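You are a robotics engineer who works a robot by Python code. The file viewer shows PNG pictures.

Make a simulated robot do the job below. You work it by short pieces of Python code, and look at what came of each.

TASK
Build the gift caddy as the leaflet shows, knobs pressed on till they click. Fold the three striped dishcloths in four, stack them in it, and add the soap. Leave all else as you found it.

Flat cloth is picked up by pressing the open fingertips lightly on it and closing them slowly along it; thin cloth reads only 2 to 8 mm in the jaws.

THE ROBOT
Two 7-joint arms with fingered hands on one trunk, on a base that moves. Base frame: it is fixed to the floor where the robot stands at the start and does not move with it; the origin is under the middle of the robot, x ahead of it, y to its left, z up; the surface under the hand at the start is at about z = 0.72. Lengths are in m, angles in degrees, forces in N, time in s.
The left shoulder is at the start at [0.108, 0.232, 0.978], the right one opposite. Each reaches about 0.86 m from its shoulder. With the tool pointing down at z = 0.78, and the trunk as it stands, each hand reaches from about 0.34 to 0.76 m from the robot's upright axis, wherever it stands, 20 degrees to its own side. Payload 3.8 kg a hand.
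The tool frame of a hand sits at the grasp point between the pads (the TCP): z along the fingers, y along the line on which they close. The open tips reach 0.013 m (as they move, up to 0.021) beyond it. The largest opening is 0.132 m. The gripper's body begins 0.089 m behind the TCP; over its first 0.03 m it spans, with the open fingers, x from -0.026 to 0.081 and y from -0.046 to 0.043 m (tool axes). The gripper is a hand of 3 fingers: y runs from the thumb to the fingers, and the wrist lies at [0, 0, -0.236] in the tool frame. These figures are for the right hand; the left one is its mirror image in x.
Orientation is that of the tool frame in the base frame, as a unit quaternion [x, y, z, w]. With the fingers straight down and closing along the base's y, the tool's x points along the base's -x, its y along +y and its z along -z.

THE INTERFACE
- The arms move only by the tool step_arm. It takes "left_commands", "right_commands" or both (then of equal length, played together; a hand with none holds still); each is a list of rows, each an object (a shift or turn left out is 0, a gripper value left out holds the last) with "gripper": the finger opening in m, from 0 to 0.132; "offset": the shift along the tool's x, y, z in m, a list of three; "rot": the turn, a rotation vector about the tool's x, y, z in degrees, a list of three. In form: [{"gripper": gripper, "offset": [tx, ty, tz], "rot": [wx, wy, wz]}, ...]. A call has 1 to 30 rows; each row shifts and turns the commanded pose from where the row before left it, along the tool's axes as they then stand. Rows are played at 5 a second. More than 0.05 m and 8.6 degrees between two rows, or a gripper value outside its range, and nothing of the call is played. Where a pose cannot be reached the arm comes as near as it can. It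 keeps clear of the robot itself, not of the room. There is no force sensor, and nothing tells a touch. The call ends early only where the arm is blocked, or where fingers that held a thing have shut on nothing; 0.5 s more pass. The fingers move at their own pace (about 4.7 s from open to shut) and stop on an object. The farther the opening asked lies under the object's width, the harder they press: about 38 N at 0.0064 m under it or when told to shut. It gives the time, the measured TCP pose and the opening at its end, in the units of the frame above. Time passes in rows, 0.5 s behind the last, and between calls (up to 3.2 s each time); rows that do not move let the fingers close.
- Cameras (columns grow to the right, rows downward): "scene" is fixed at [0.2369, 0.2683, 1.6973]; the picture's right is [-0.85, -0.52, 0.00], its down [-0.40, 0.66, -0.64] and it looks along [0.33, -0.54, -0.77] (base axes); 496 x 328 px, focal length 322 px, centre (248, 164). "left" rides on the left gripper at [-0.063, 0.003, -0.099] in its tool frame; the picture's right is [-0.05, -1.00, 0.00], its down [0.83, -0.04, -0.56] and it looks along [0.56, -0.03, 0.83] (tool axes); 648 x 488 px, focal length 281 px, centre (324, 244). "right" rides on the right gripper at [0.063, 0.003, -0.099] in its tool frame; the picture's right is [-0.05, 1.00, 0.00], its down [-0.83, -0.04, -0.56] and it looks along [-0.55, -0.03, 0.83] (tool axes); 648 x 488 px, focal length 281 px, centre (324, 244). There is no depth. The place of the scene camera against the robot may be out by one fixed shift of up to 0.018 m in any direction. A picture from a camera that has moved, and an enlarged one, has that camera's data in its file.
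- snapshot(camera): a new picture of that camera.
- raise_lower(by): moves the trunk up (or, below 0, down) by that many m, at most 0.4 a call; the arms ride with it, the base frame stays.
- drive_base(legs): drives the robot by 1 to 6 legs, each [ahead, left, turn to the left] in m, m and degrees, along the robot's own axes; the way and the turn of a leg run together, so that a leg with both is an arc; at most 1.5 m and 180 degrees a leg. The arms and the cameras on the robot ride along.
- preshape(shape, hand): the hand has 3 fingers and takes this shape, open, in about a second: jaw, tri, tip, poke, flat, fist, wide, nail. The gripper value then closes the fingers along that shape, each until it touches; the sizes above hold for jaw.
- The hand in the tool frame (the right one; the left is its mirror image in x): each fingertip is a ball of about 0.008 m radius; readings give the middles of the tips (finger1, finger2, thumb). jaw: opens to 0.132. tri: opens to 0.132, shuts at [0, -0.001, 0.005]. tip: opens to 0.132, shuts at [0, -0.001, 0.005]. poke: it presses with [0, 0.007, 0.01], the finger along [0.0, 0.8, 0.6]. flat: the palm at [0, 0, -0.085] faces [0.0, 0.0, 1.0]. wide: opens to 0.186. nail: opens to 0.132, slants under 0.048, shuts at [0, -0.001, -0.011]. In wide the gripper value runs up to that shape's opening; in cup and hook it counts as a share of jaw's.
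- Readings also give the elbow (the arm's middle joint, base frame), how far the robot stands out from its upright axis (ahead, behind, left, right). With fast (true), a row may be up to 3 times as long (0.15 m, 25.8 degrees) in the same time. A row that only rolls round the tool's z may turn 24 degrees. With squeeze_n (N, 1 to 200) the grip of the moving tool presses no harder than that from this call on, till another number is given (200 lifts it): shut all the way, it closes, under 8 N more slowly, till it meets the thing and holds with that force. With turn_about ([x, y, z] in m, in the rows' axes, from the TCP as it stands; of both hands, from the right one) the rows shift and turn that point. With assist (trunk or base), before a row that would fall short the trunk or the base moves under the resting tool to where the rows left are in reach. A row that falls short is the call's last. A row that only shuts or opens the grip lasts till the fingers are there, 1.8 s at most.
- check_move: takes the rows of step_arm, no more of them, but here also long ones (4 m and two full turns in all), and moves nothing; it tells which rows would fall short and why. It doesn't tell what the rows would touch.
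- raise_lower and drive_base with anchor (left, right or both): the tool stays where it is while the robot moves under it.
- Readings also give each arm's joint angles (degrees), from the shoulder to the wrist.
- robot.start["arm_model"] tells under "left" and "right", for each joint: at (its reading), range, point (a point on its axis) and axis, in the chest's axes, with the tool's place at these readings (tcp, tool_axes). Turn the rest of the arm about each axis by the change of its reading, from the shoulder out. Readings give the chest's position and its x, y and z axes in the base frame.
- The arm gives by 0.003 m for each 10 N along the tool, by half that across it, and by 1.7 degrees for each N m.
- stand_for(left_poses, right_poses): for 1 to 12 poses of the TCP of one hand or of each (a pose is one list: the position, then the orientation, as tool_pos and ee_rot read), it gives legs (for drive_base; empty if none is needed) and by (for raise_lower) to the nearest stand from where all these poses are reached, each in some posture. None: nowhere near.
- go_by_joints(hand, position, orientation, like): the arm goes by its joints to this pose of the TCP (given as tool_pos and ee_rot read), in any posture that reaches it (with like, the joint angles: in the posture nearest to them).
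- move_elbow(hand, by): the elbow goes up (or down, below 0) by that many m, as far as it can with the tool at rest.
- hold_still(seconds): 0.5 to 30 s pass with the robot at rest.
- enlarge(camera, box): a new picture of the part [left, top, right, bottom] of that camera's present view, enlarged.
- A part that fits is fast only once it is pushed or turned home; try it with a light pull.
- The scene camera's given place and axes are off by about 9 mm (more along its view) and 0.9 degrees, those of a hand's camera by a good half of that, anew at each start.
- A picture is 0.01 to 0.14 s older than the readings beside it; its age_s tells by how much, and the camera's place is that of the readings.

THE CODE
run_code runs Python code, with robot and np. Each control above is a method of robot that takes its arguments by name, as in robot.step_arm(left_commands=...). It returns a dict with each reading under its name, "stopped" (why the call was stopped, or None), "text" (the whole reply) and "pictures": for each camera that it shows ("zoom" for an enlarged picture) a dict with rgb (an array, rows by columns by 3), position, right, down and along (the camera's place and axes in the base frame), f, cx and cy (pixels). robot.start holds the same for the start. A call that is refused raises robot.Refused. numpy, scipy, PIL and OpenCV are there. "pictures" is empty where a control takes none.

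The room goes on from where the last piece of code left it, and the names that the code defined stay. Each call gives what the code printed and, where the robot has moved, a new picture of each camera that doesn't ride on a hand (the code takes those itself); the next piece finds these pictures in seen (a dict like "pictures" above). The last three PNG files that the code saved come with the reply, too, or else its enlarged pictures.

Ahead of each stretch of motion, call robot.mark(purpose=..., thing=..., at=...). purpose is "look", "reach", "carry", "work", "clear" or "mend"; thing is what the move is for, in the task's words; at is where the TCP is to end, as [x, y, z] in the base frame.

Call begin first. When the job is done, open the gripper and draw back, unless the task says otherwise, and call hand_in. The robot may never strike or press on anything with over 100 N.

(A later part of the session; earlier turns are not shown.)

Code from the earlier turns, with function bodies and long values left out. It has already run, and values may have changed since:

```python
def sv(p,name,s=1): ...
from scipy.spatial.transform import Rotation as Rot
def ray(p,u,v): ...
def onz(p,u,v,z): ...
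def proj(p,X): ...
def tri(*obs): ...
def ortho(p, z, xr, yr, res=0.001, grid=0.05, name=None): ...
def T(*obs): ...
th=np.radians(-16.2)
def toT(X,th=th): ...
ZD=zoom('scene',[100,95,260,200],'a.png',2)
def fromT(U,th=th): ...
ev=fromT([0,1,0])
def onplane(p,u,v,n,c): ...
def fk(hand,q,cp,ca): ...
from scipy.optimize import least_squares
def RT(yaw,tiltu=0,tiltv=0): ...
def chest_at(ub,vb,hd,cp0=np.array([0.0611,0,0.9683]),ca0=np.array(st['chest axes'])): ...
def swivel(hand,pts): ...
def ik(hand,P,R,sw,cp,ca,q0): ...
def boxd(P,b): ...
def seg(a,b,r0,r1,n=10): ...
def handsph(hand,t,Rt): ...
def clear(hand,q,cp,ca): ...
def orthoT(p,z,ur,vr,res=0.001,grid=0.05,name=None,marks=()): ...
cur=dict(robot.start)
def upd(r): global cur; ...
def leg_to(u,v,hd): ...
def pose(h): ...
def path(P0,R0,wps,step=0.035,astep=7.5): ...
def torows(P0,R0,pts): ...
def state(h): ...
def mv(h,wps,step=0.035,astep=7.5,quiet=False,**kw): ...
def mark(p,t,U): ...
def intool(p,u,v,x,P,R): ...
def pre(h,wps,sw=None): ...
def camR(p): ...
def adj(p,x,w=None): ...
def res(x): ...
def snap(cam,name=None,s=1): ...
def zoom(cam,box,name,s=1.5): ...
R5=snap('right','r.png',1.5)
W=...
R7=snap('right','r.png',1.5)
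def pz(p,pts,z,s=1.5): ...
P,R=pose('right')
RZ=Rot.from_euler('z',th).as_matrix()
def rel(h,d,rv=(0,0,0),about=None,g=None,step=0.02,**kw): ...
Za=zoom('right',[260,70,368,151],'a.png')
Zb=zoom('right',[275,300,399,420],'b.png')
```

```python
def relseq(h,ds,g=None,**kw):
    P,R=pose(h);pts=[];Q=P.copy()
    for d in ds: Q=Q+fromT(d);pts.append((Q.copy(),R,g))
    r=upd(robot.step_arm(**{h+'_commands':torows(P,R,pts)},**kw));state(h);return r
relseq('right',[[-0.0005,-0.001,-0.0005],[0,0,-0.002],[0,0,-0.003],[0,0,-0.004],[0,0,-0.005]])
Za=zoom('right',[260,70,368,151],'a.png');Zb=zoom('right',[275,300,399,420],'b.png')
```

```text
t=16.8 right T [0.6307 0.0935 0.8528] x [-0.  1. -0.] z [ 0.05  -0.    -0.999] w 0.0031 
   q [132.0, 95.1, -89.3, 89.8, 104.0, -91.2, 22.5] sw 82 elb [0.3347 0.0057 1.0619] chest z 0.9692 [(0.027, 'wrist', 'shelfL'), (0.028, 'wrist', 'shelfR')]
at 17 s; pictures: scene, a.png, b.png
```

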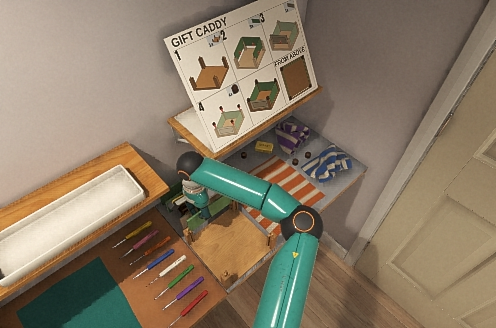

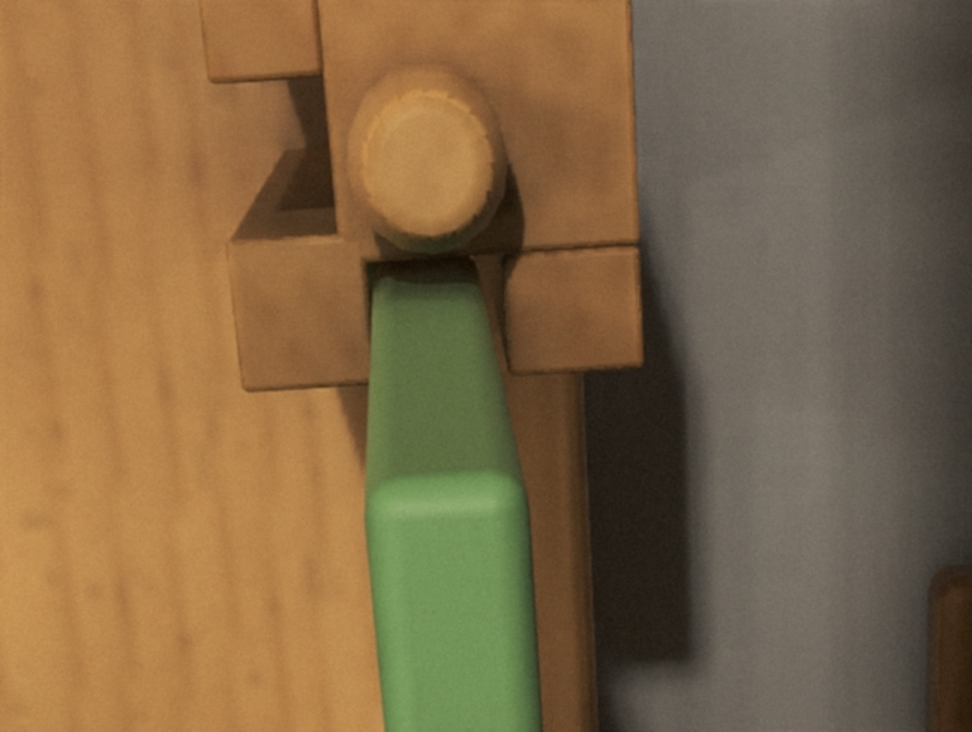

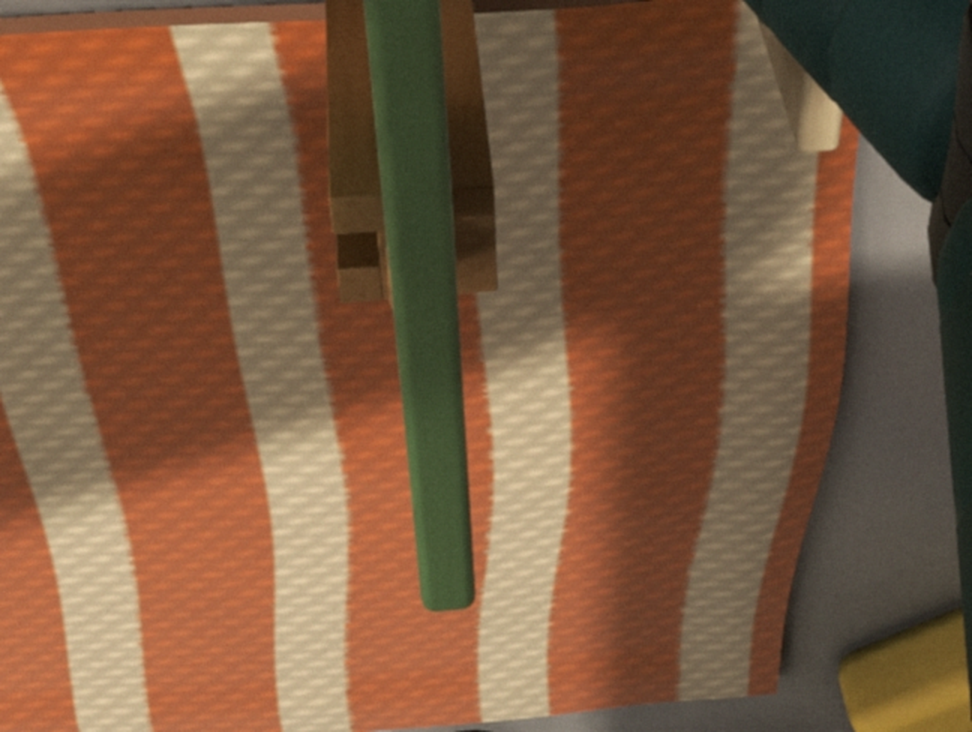

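```python
mark('work','green panel',[0.6305,0.094,0.798])
relseq('right',[[0,0,-0.007],[0,0,-0.010],[0,0,-0.012],[0,0,-0.011],[0,0,-0.009],[0,0,-0.005]])
Za=zoom('right',[240,70,402,192],'a.png');R8=snap('right','r.png',1.5);Zs=zoom('scene',[170,175,270,255],'c.png',2)
```

```text
t=18.3 right T [0.6305 0.0939 0.7993] x [-0.     1.    -0.002] z [ 0.049 -0.002 -0.999] w 0.0028 
   q [129.8, 95.4, -95.2, 92.8, 103.2, -82.6, 23.3] sw 77 elb [0.3344 0.0034 1.0531] chest z 0.9679 [(0.026, 'wrist', 'shelfL'), (0.028, 'wrist', 'shelfR')]
at 18 s; pictures: scene, a.png, r.png, c.png
```

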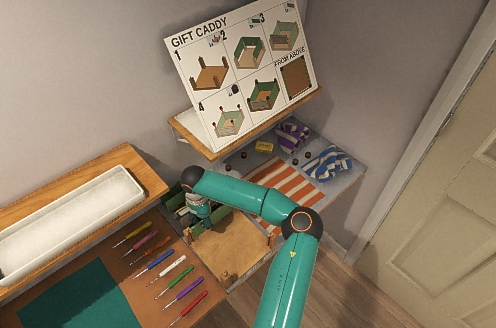

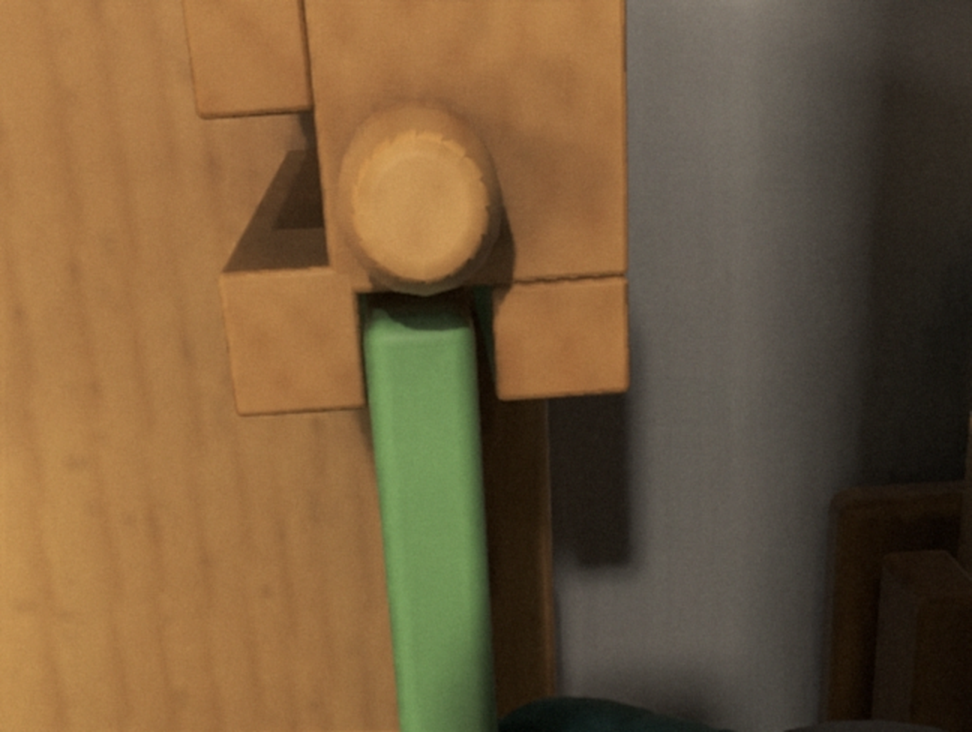

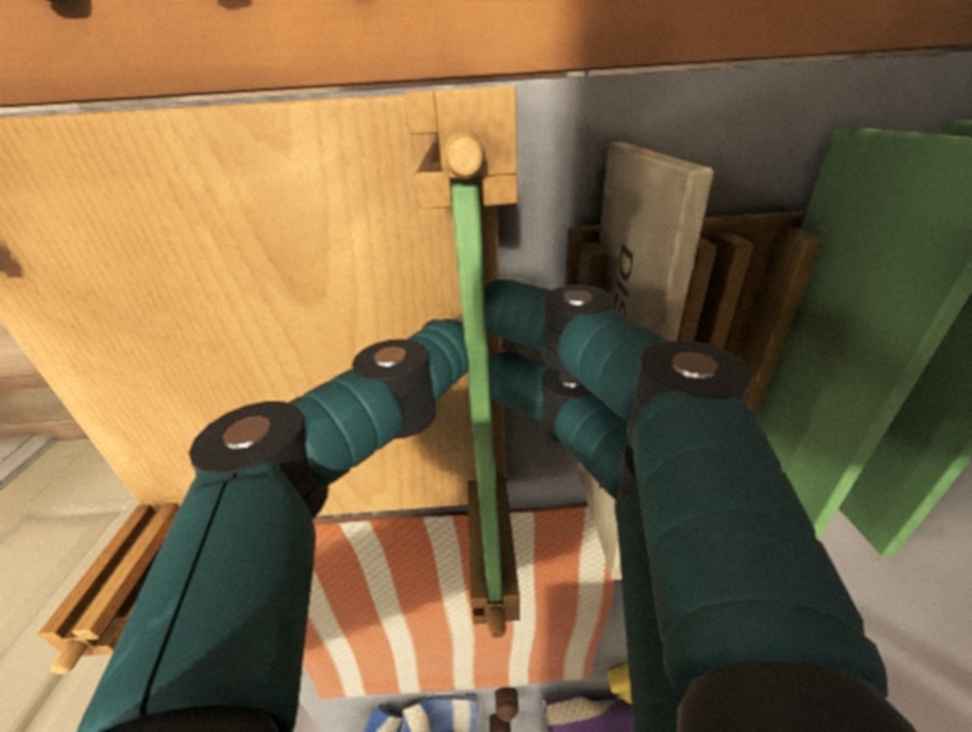

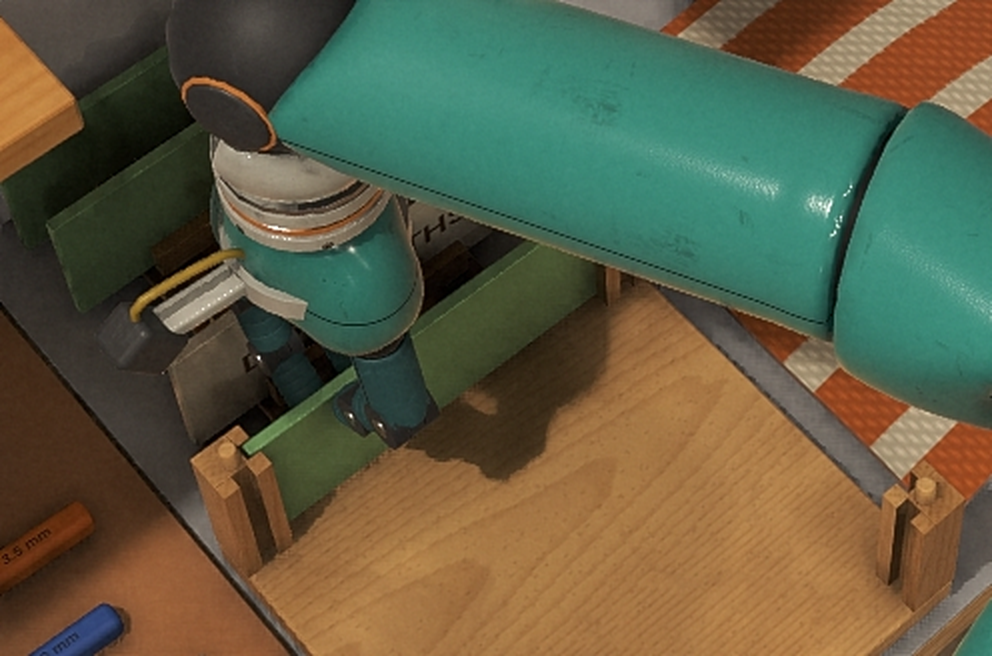

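```python
print('wall',pz(R5,[(783,57)],0.725),pz(R7,[(888,56)],0.725))
P,R=pose('right')
mark('clear','green panel',[0.6305,0.094,0.825])
r=upd(robot.step_arm(right_commands=torows(P,R,[(P+[0,0,-0.001],R,None),(P+[0,0,-0.001],R,0.018)])))
mark('reach','green panel',[0.770,0.091,0.792])
G=RT(90,2.7)
W=[([0.6305,0.094,0.822],G,0.018,0.02),([0.66,0.093,0.83],G,0.018),([0.75,0.091,0.828],G,0.018),([0.770,0.091,0.815],G,0.018,0.02)]
pre('right',W)
r=mv('right',W)
R9=snap('right','r.png',1.5);Z9=zoom('right',[250,170,394,278],'a.png',1.5)
```

```text
wall [[0.83181 0.15904]] [[0.83144 0.16036]]
worst (0.019, 'fore', 'shelfR', array([0.72  , 0.0917, 0.8287])) end q [127.  65. -92.  40. 105. -90.   1.]
t=21.7 right T [0.7698 0.0902 0.8139] x [-0.002  1.     0.004] z [ 0.045  0.004 -0.999] w 0.0185 
   q [127.2, 65.1, -92.3, 39.3, 105.7, -89.4, 0.9] sw 76 elb [0.4607 0.1129 1.0321] chest z 0.9688 [(0.02, 'palm', 'wall'), (0.021, 'fore', 'shelfL')]
at 22 s; pictures: scene, r.png, a.png
```

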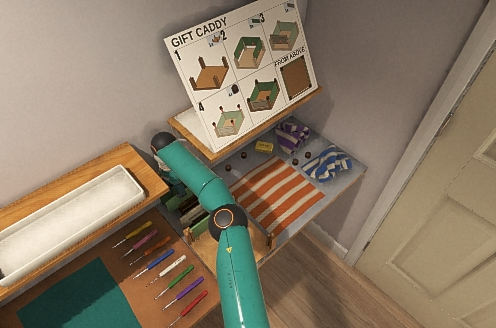

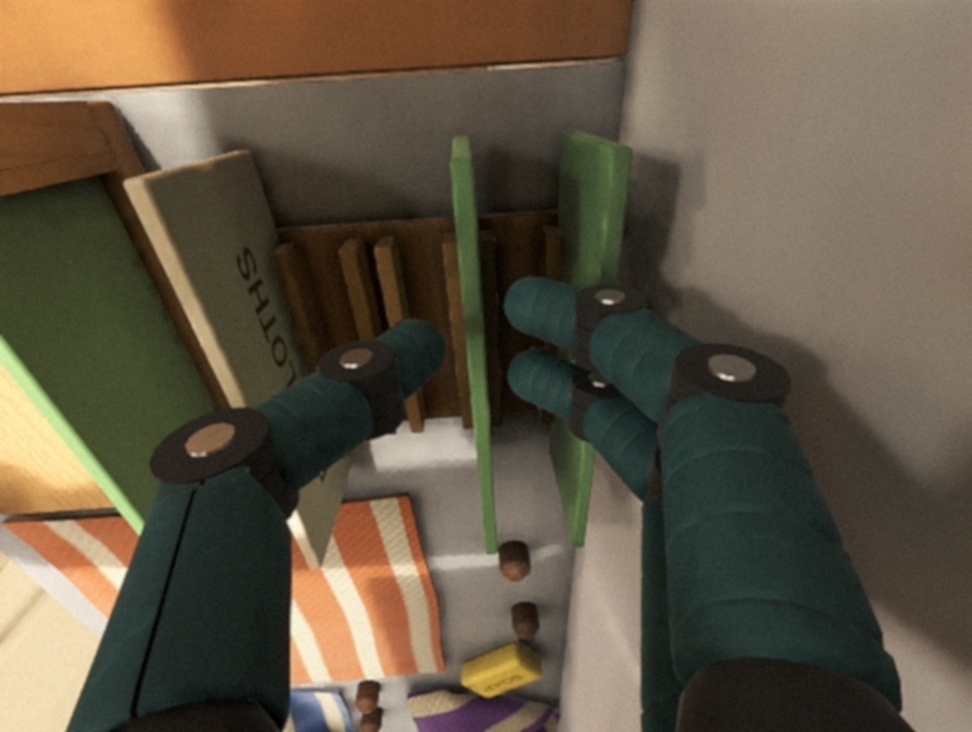

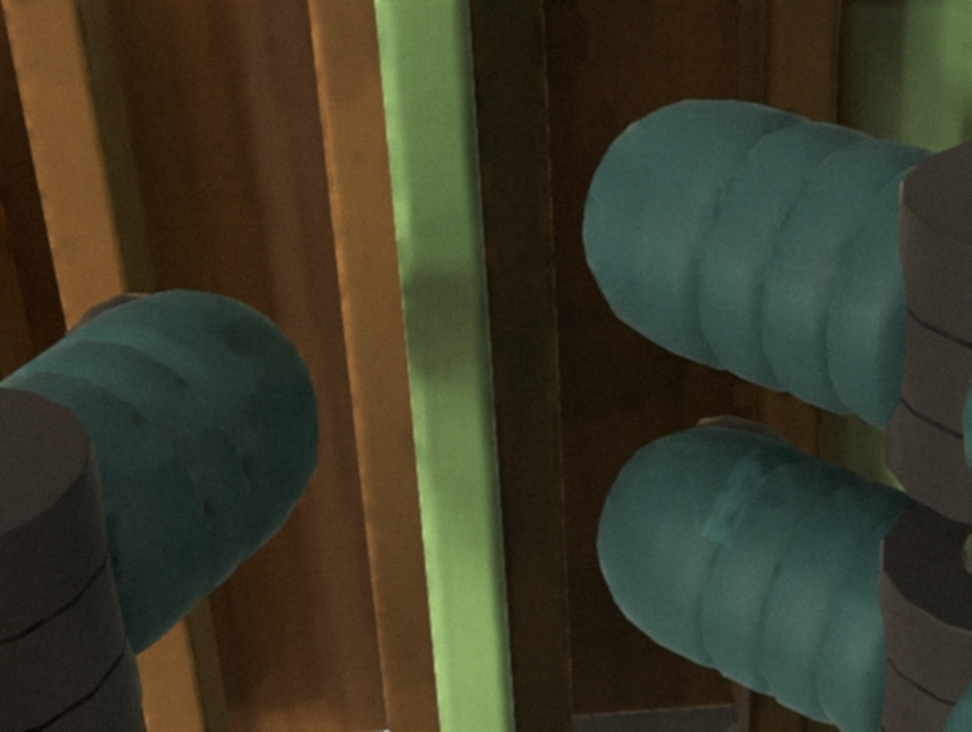

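```python
def GP(yaw): return RT(yaw)@Rot.from_euler('x',-2.7,degrees=True).as_matrix()
r=mv('right',[([0.770,0.092,0.7925],GP(90),0.018,0.012),([0.770,0.092,0.7925],GP(90),0.0)],squeeze_n=25)
R10=snap('right','r.png',1.5)
print(pz(R10,[(462,183)],0.798))
W=[([0.770,0.092,0.815],GP(90),None,0.012),([0.725,0.092,0.84],GP(90),None),([0.705,0.092,0.873],GP(90),None),([0.66,0.092,0.884],GP(90),None),([0.575,0.09,0.886],GP(95),None),([0.53,0.05,0.888],GP(130),None),([0.4985,-0.036,0.886],GP(180),None),([0.4985,-0.036,0.874],GP(180),None)]
pre('right',W)
if cur['right_width']>0.0015:
    mark('carry','green panel',[0.4985,-0.036,0.798])
    r=mv('right',W,step=0.03)
    R11=snap('right','r.png',1.5);Za=zoom('right',[260,70,368,151],'a.png');Zb=zoom('right',[275,300,399,420],'b.png')
```

```text
t=23.8 right T [0.7699 0.0916 0.7932] x [0.008 1.    0.003] z [ 0.047  0.002 -0.999] w 0.0031 
   q [124.9, 65.6, -91.8, 41.7, 105.4, -87.0, 2.7] sw 75 elb [0.4602 0.1086 1.0229] chest z 0.9688 [(0.02, 'palm', 'wall'), (0.023, 'fore', 'shelfL')]
[[0.76973 0.13791]]
  ik [0.575 0.09  0.886] 0.01 7 [ 170.  103. -125.   99.  108.  -92.   19.]
  ik [0.56   0.0767 0.8867] 0.01 11 [ 170.  106. -123.  101.  106.  -95.    6.]
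  ik [0.545  0.0633 0.8873] 0.02 12 [ 85. 110. -34. 100. 109. -98.  -7.]
worst (0.014, 'cam', 'strut0.17', array([0.705, 0.092, 0.873])) end q [ 87. 122. -52.  92. 116. -92. -90.]
t=29.0 right T [ 0.4987 -0.0365  0.8733] x [-1.     0.    -0.002] z [ 0.002  0.045 -0.999] w 0.0034 
   q [138.0, 119.2, -92.8, 93.0, 104.6, -100.9, -86.8] sw 91 elb [ 0.206 -0.032  1.046] chest z 0.9678 [(0.087, 'wrist', 'shelfR'), (0.094, 'wrist', 'leaflet')]
at 29 s; pictures: scene, r.png, a.png, b.png
```

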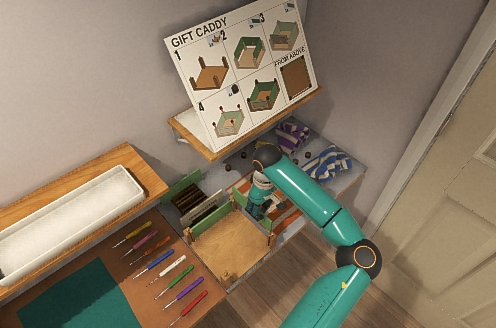

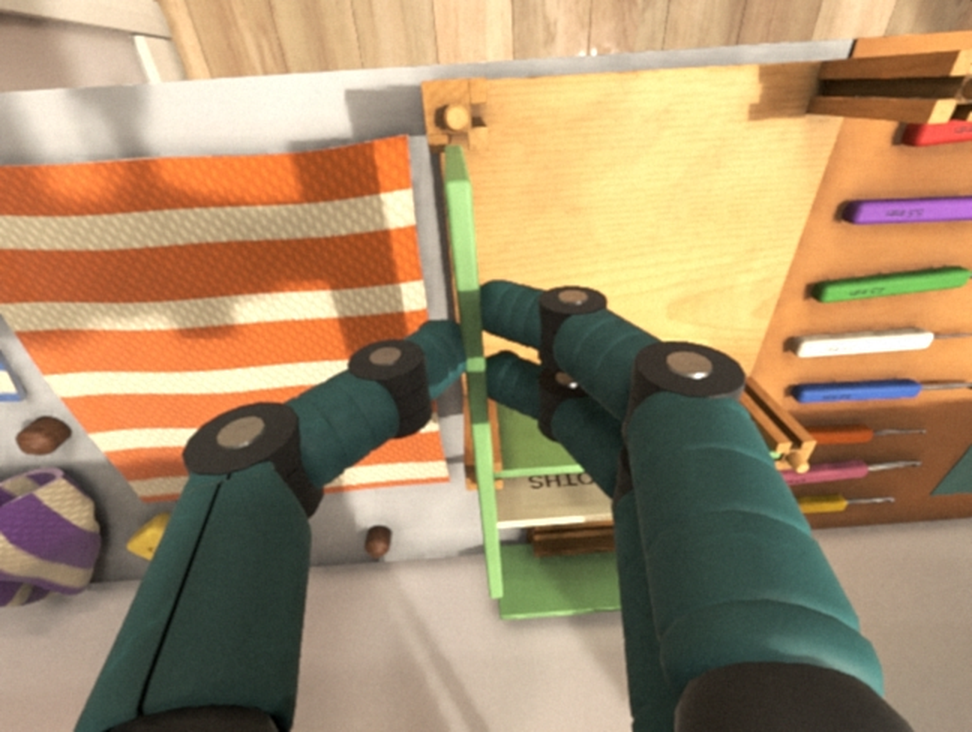

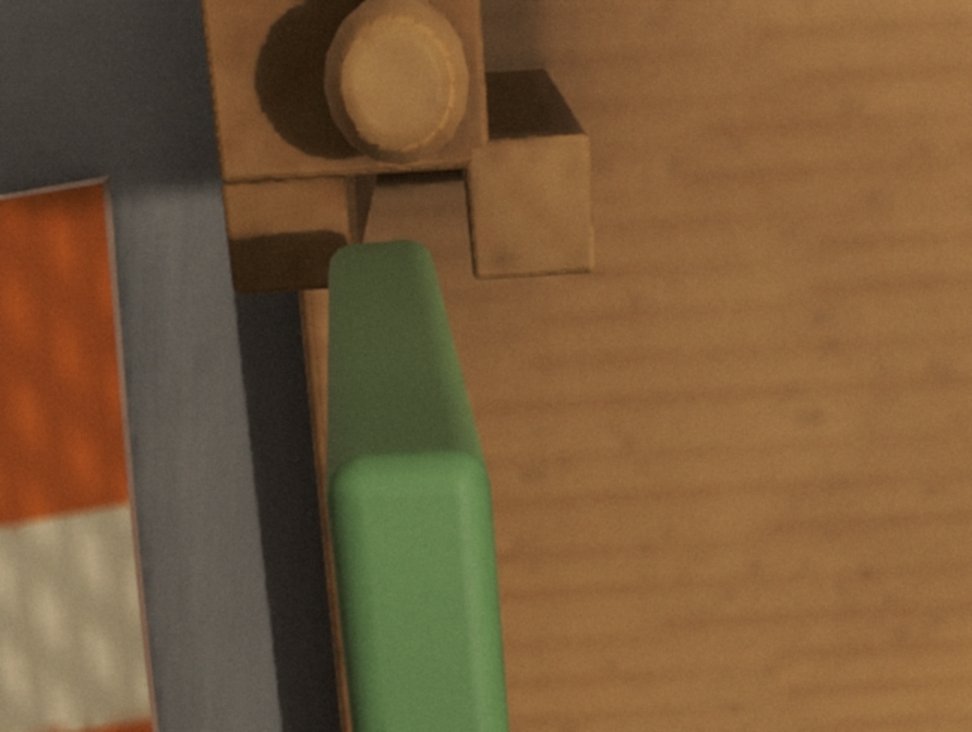

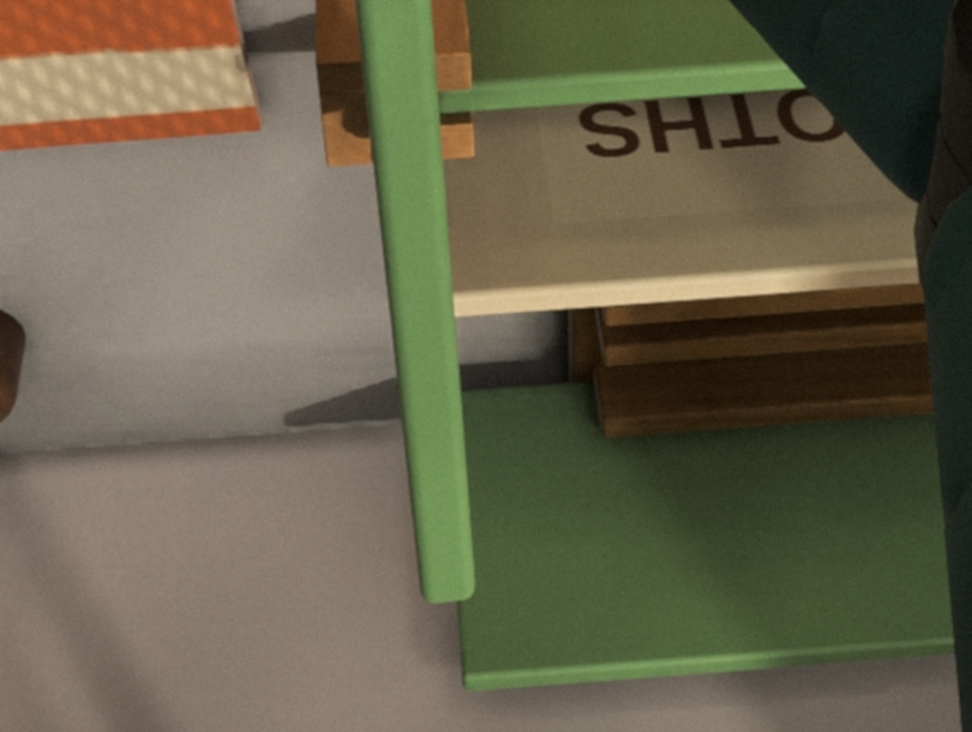

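```python
def align(Za,Zb,slot,far,nb,nt,ft,zt=0.0054,zpost=0.804):
    P,R=pose('right')
    s=pz(Za,slot,zpost);f=pz(Zb,far,zpost);b=pz(Za,nb,P[2]+zt-0.0654);t=pz(Za,nt,P[2]+zt);tf=pz(Zb,ft,P[2]+zt)
    print('widths slot %.4f post %.4f nb %.4f nt %.4f ft %.4f'%tuple(np.linalg.norm(a[0]-a[1]) for a in(s,f,b,t,tf)))
    s,f,b,t,tf=[a.mean(0) for a in(s,f,b,t,tf)]
    a=(f-s)/np.linalg.norm(f-s);n=np.array([-a[1],a[0]])
    print('slot near',s,'far outer',f,'len %.4f'%np.linalg.norm(f-s),'dir',a.round(4))
    eb,et,ef=(b-s)@n,(t-s)@n,(tf-s)@n
    print('lateral (to the left of dir): nb %.4f nt %.4f ft %.4f; along nb %.4f nt %.4f ft %.4f'%(eb,et,ef,(b-s)@a,(t-s)@a,(tf-s)@a))
    yaw=-np.degrees((ef-et)/0.171);tilt=np.degrees((et-eb)/0.0654)
    # rotation about axis a by +tilt moves the bottom toward +n
    A=np.r_[t,P[2]+zt];d=-et*n+(0.0015-(b-s)@a)*a
    rv=np.r_[a*tilt,yaw]
    print('shift',d.round(4),'rv',rv.round(2),'about',A)
    return d,rv,A
d,rv,A=align(Za,Zb,[(349,177),(467,168)],[(328,165),(474,156)],[(332,245),(430,240)],[(330,470),(490,465)],[(422,603),(475,599)])
```

```text
widths slot 0.0071 post 0.0218 nb 0.0056 nt 0.0058 ft 0.0057
slot near [ 0.447805 -0.03788 ] far outer [ 0.63777 -0.03859] len 0.1900 dir [ 1.     -0.0037]
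lateral (to the left of dir): nb -0.0017 nt 0.0002 ft 0.0025; along nb 0.0027 nt 0.0037 ft 0.1725
shift [-0.0012 -0.0002] rv [ 1.72 -0.01 -0.76] about [ 0.45146  -0.037665  0.8787  ]
at 29 s; pictures: none, as the robot has not moved
```

```python
rel('right',[-0.0008,-0.0002,-0.0065],rv,about=A)
Za=zoom('right',[260,70,368,151],'a.png');Zb=zoom('right',[275,300,399,420],'b.png')
```

```text
t=29.7 right T [ 0.4973 -0.0368  0.8686] x [-1.     0.008 -0.002] z [ 0.003  0.069 -0.998] w 0.0034 
   q [137.6, 119.5, -93.5, 92.3, 105.9, -100.0, -87.3] sw 90 elb [ 0.205 -0.032  1.045] chest z 0.9679 [(0.088, 'wrist', 'shelfR'), (0.095, 'wrist', 'leaflet')]
at 30 s; pictures: scene, a.png, b.png
```

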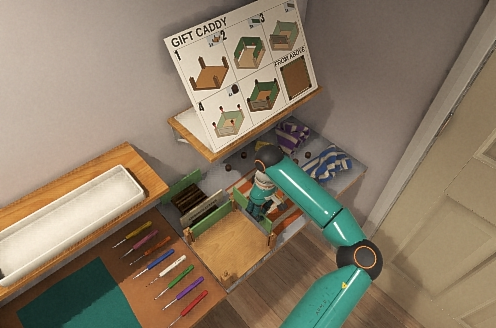

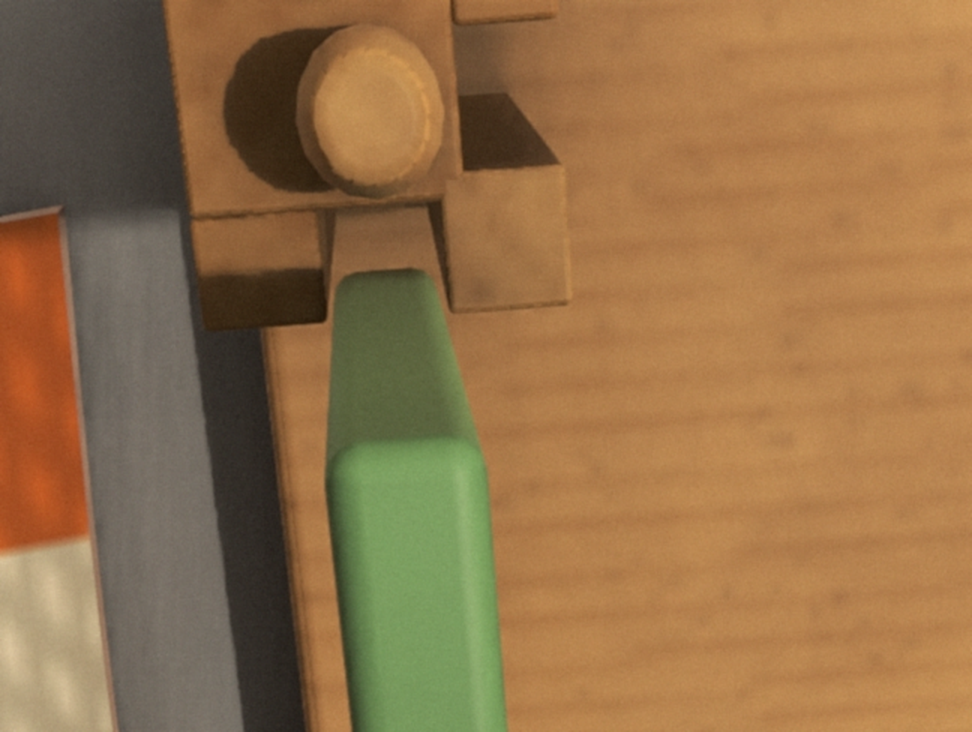

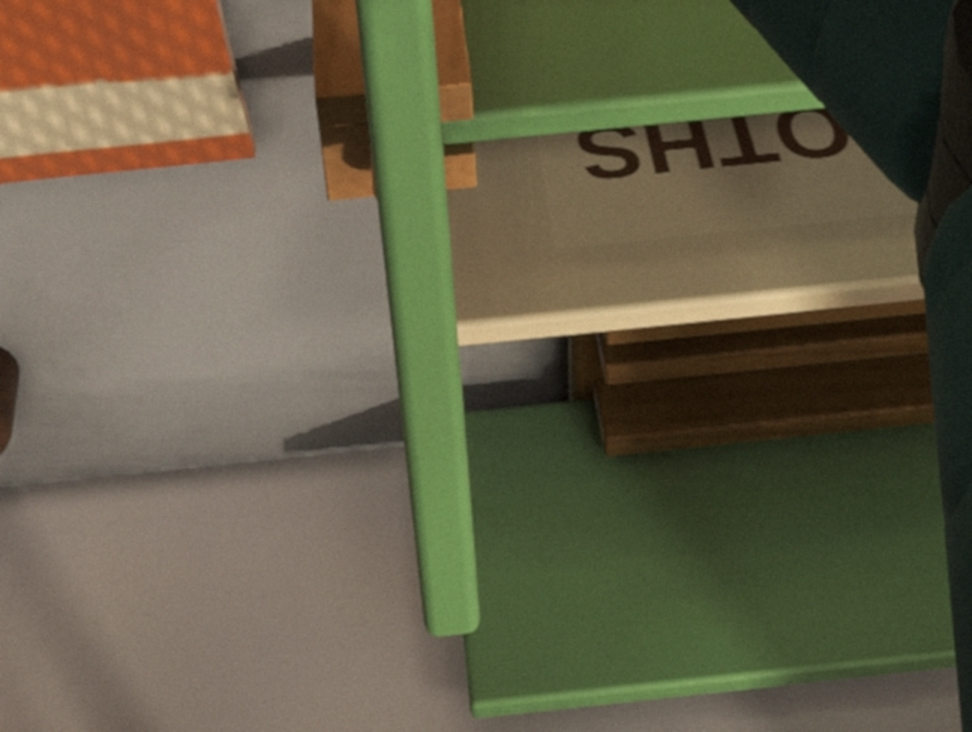

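```python
PM=np.array([[0.0011,0,-0.0654],[0,0,0],[-0.170,0,0]]) # nb, nt, ft: (toward near end, lateral, up)
def fitpanel(Za,Zb,nb,nt,ft):
    P,R=pose('right');nb,nt,ft=[np.mean(a,0) for a in (nb,nt,ft)]
    def pts(x):
        M=R@np.diag([1,-1,-1.])@Rot.from_rotvec(x[3:]).as_matrix()
        return P+R@x[:3]+PM@M.T
    def f(x):
        X=pts(x);return np.r_[proj(Za,X[0])*1.5-nb,proj(Za,X[1])*1.5-nt,proj(Zb,X[2])*1.5-ft,(x[2]+0.0054)/0.0005]
    s=least_squares(f,[0.046,0,-0.0054,0,0,0],x_scale=0.01);X=toT(pts(s.x))
    print('in hand',s.x[:3].round(4),np.degrees(s.x[3:]).round(2),'res',s.fun.round(1))
    fb=X[0]+X[2]-X[1]-0.0022*(X[1]-X[2])/0.17*-1
    print('nb',X[0],'nt',X[1],'ft',X[2],'fb',fb.round(4))
    return X
fitpanel(Za,Zb,[(332,245),(430,240)],[(330,470),(490,465)],[(422,603),(475,599)])
X=fitpanel(Za,Zb,[(338,273),(435,268)],[(328,455),(486,449)],[(427,636),(480,632)])
for zp in(0.804,0.802):print(pz(Za,[(320,210),(443,201),(326,322),(452,311)],zp),pz(Zb,[(328,200),(478,187),(316,98),(471,83)],zp))
Zs=zoom('scene',[205,180,288,250],'c.png',2)
```

```text
in hand [ 0.0468 -0.0012 -0.0047] [ 4.24 -0.09  0.56] res [-0.  -0.3  0.   0.2  0.   0.3  1.3]
nb [ 0.4494 -0.0382  0.8078] nt [ 0.4505 -0.0379  0.8732] ft [ 0.6205 -0.0377  0.8733] fb [ 0.6172 -0.038   0.8079]
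in hand [ 0.0471 -0.0013 -0.0036] [4.04 1.55 0.7 ] res [-0.1 -0.9  0.   0.5  0.1  0.7  3.5]
nb [ 0.451  -0.0381  0.8066] nt [ 0.4502 -0.0379  0.872 ] ft [ 0.6201 -0.0375  0.877 ] fb [ 0.6187 -0.0377  0.8115]
[[ 0.4479  -0.04161]
 [ 0.44792 -0.03439]
 [ 0.45381 -0.04193]
 [ 0.45374 -0.03437]] [[ 0.63797 -0.04977]
 [ 0.63843 -0.02758]
 [ 0.61631 -0.04959]
 [ 0.61637 -0.02774]]
[[ 0.44807 -0.04165]
 [ 0.44808 -0.03434]
 [ 0.45405 -0.04198]
 [ 0.45398 -0.03432]] [[ 0.6404  -0.04991]
 [ 0.64087 -0.02746]
 [ 0.61849 -0.04973]
 [ 0.61855 -0.02761]]
at 30 s; pictures: c.png
```

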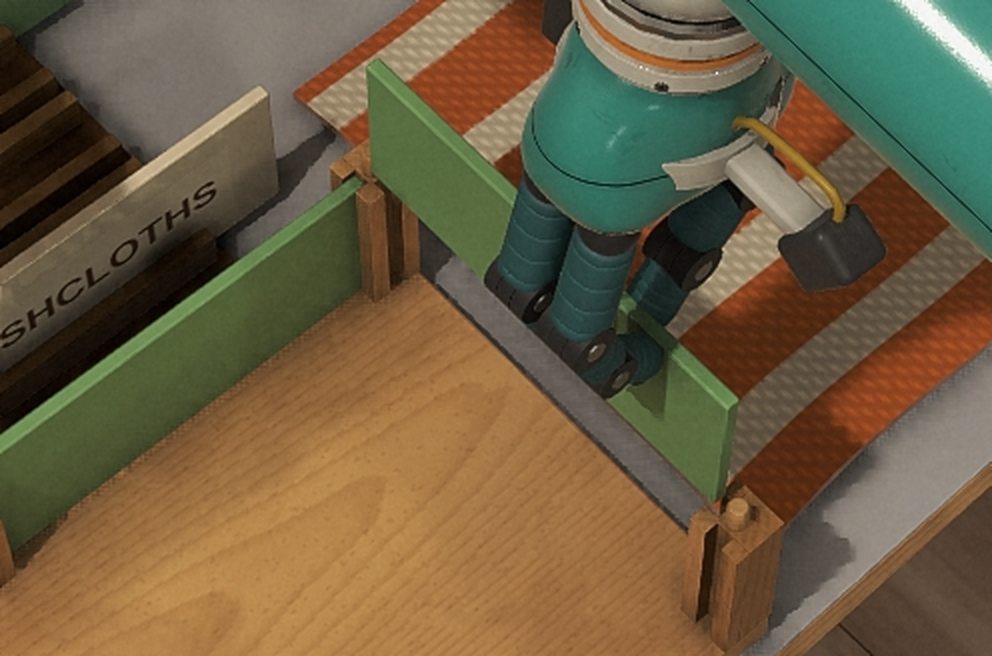

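```python
mark('mend','green panel',[0.497,-0.037,0.867])
P,R=pose('right');Q=Rot.from_rotvec(RZ@np.radians([0,1.65,-0.33])).as_matrix();A=fromT([0.451,-0.038,0.8066]);d=fromT([-0.0023,0,0])
pts=[(P+d+[0,0,0.001],R,None),(A+Q@(P-A)+d+[0,0,0.0005],Q@R,None)]
r=upd(robot.step_arm(right_commands=torows(P,R,pts)));state('right')
Za=zoom('right',[260,70,368,151],'a.png');Zb=zoom('right',[275,300,399,420],'b.png');Zs=zoom('scene',[205,180,288,250],'c.png',2)
```

```text
t=30.6 right T [ 0.4979 -0.0372  0.8671] x [-1.     0.018  0.023] z [-0.022  0.074 -0.997] w 0.0034 
   q [137.1, 118.5, -93.6, 91.1, 106.3, -100.9, -87.0] sw 89 elb [ 0.2102 -0.0317  1.046 ] chest z 0.9678 [(0.083, 'wrist', 'shelfR'), (0.089, 'wrist', 'leaflet')]
at 31 s; pictures: scene, a.png, b.png, c.png
```

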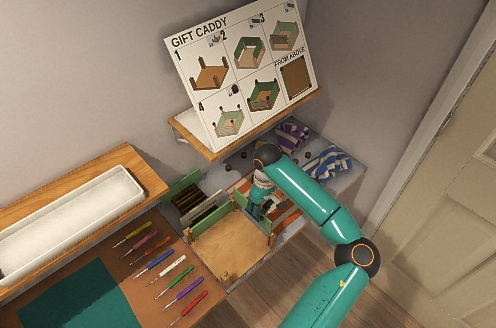

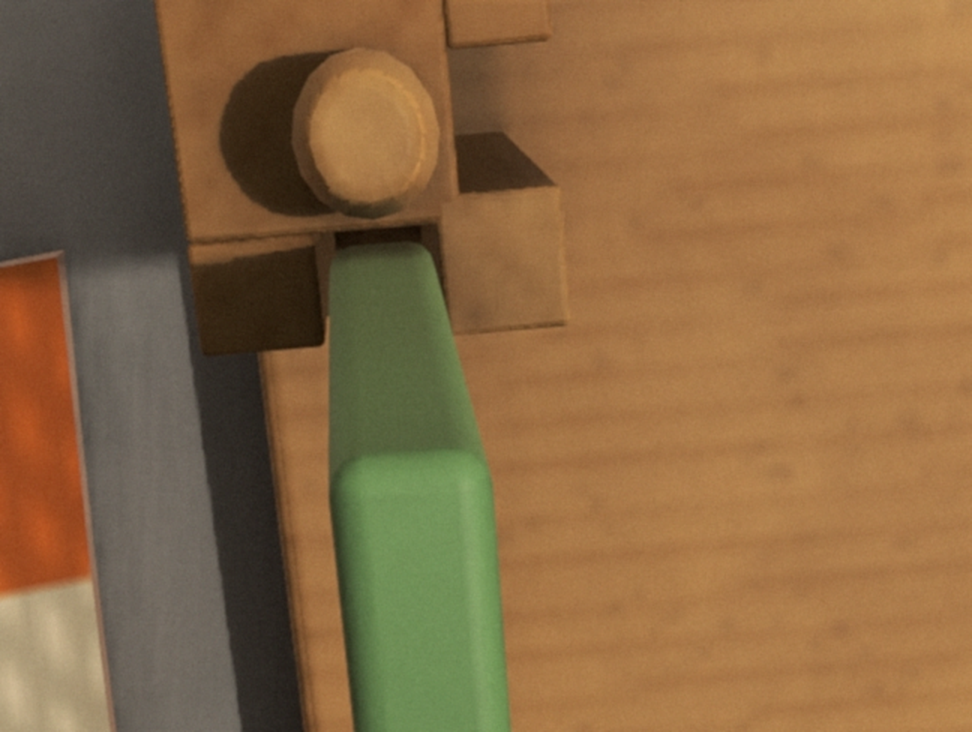

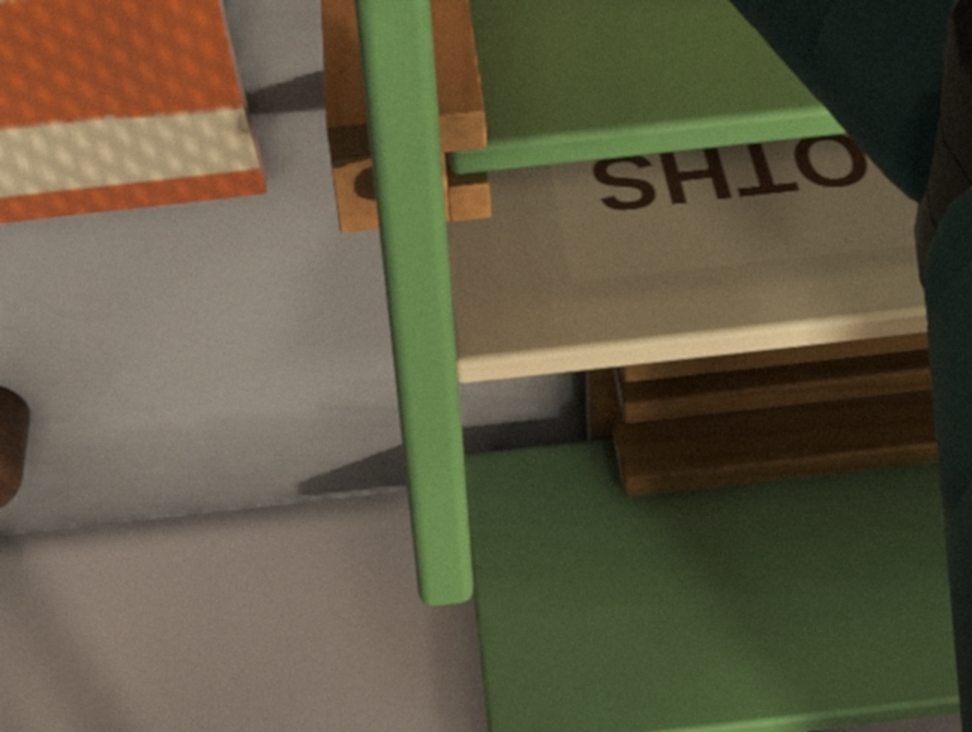

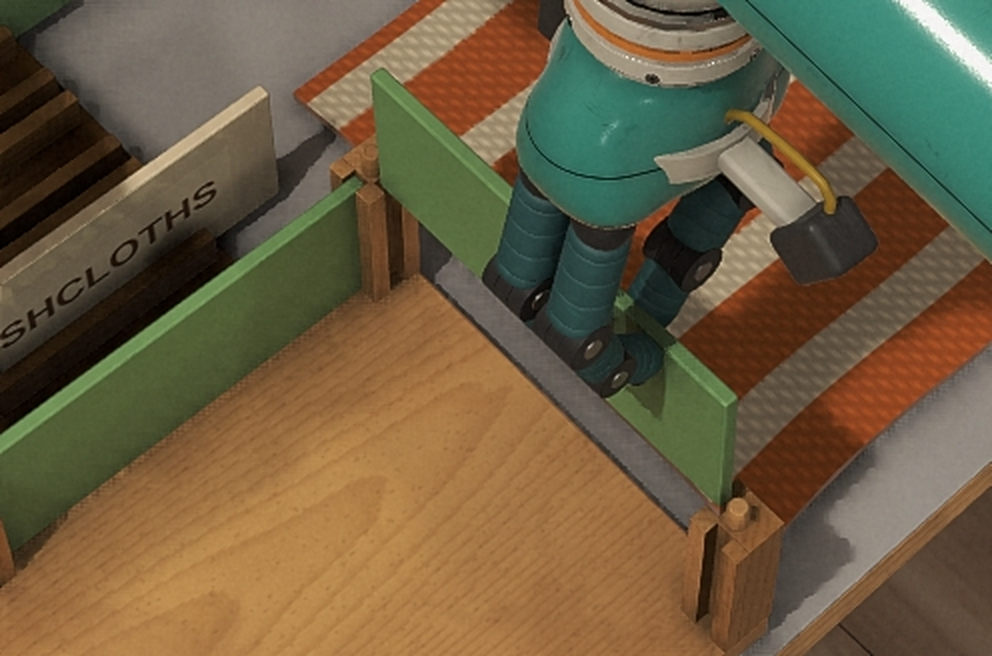

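```python
mark('work','green panel',[0.496,-0.037,0.798])
P,R=pose('right');Q=Rot.from_rotvec(RZ@np.radians([0,-1.35,0.05])).as_matrix();A=fromT([0.6215,-0.038,0.8035])
P1=A+Q@(P-A)
pts=[(P1,Q@R,None)]+[(P1-[0,0,z],Q@R,None) for z in(0.002,0.005,0.009)]
r=upd(robot.step_arm(right_commands=torows(P,R,pts)));state('right')
Za=zoom('right',[260,70,368,151],'a.png');Zb=zoom('right',[275,300,399,420],'b.png')
```

```text
t=31.6 right T [ 0.4959 -0.0376  0.8545] x [-1.     0.016  0.005] z [-0.004  0.076 -0.997] w 0.0034 
   q [136.1, 120.0, -94.7, 93.0, 106.3, -97.8, -87.2] sw 88 elb [ 0.2018 -0.032   1.044 ] chest z 0.9678 [(0.089, 'wrist', 'shelfR'), (0.096, 'wrist', 'leaflet')]
at 32 s; pictures: scene, a.png, b.png
```

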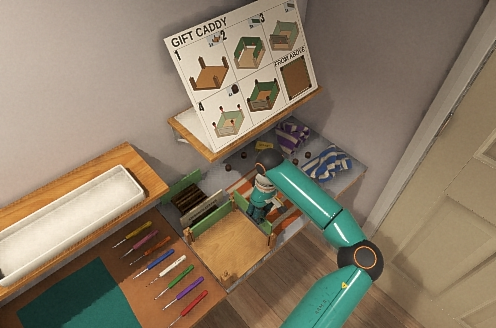

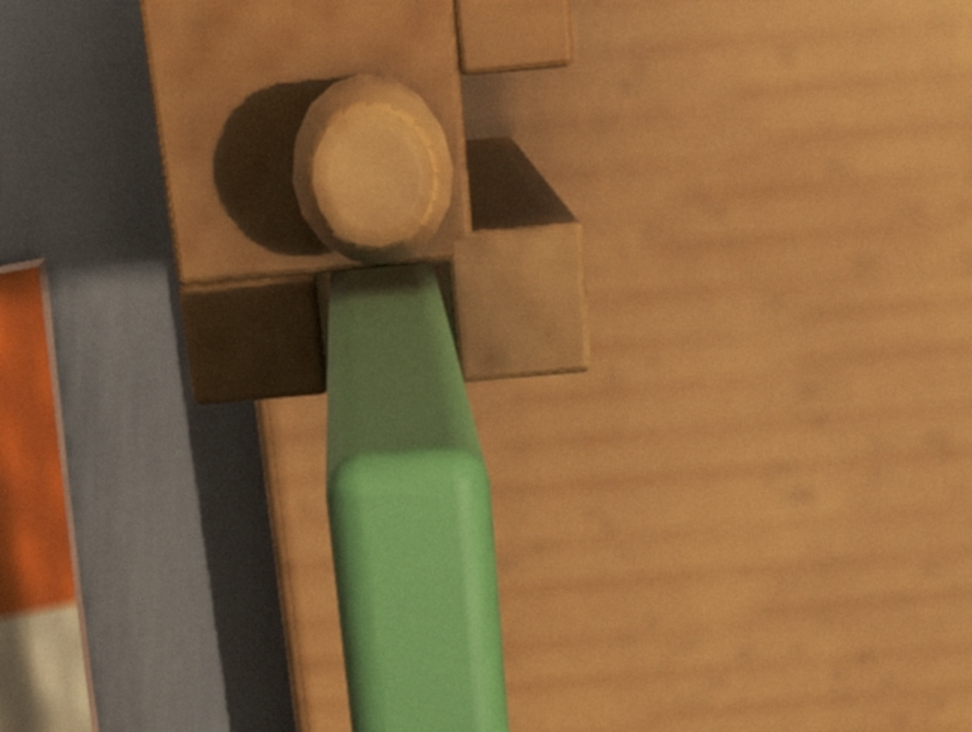

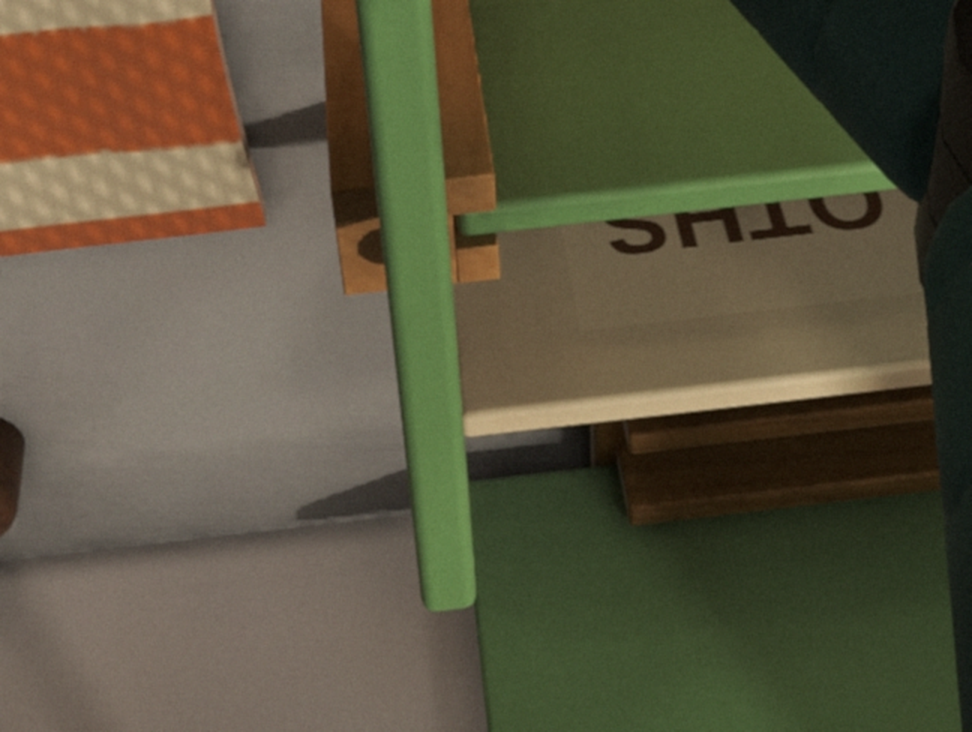

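```python
relseq('right',[[0.0002,0,-0.007],[0,0,-0.010],[0,0,-0.012],[0,0,-0.012],[0,0,-0.009],[0,0,-0.006]])
Za=zoom('right',[240,70,402,192],'a.png');R8=snap('right','r.png',1.5);Zs=zoom('scene',[205,180,288,250],'c.png',2)
```

```text
t=33.2 right T [ 0.4962 -0.038   0.7985] x [-1.     0.016  0.005] z [-0.004  0.074 -0.997] w 0.0034 
   q [130.9, 120.4, -100.0, 95.8, 106.5, -87.1, -88.0] sw 80 elb [ 0.1991 -0.0327  1.043 ] chest z 0.9678 [(0.088, 'wrist', 'shelfR'), (0.094, 'fore', 'shelfR')]
at 33 s; pictures: scene, a.png, r.png, c.png
```

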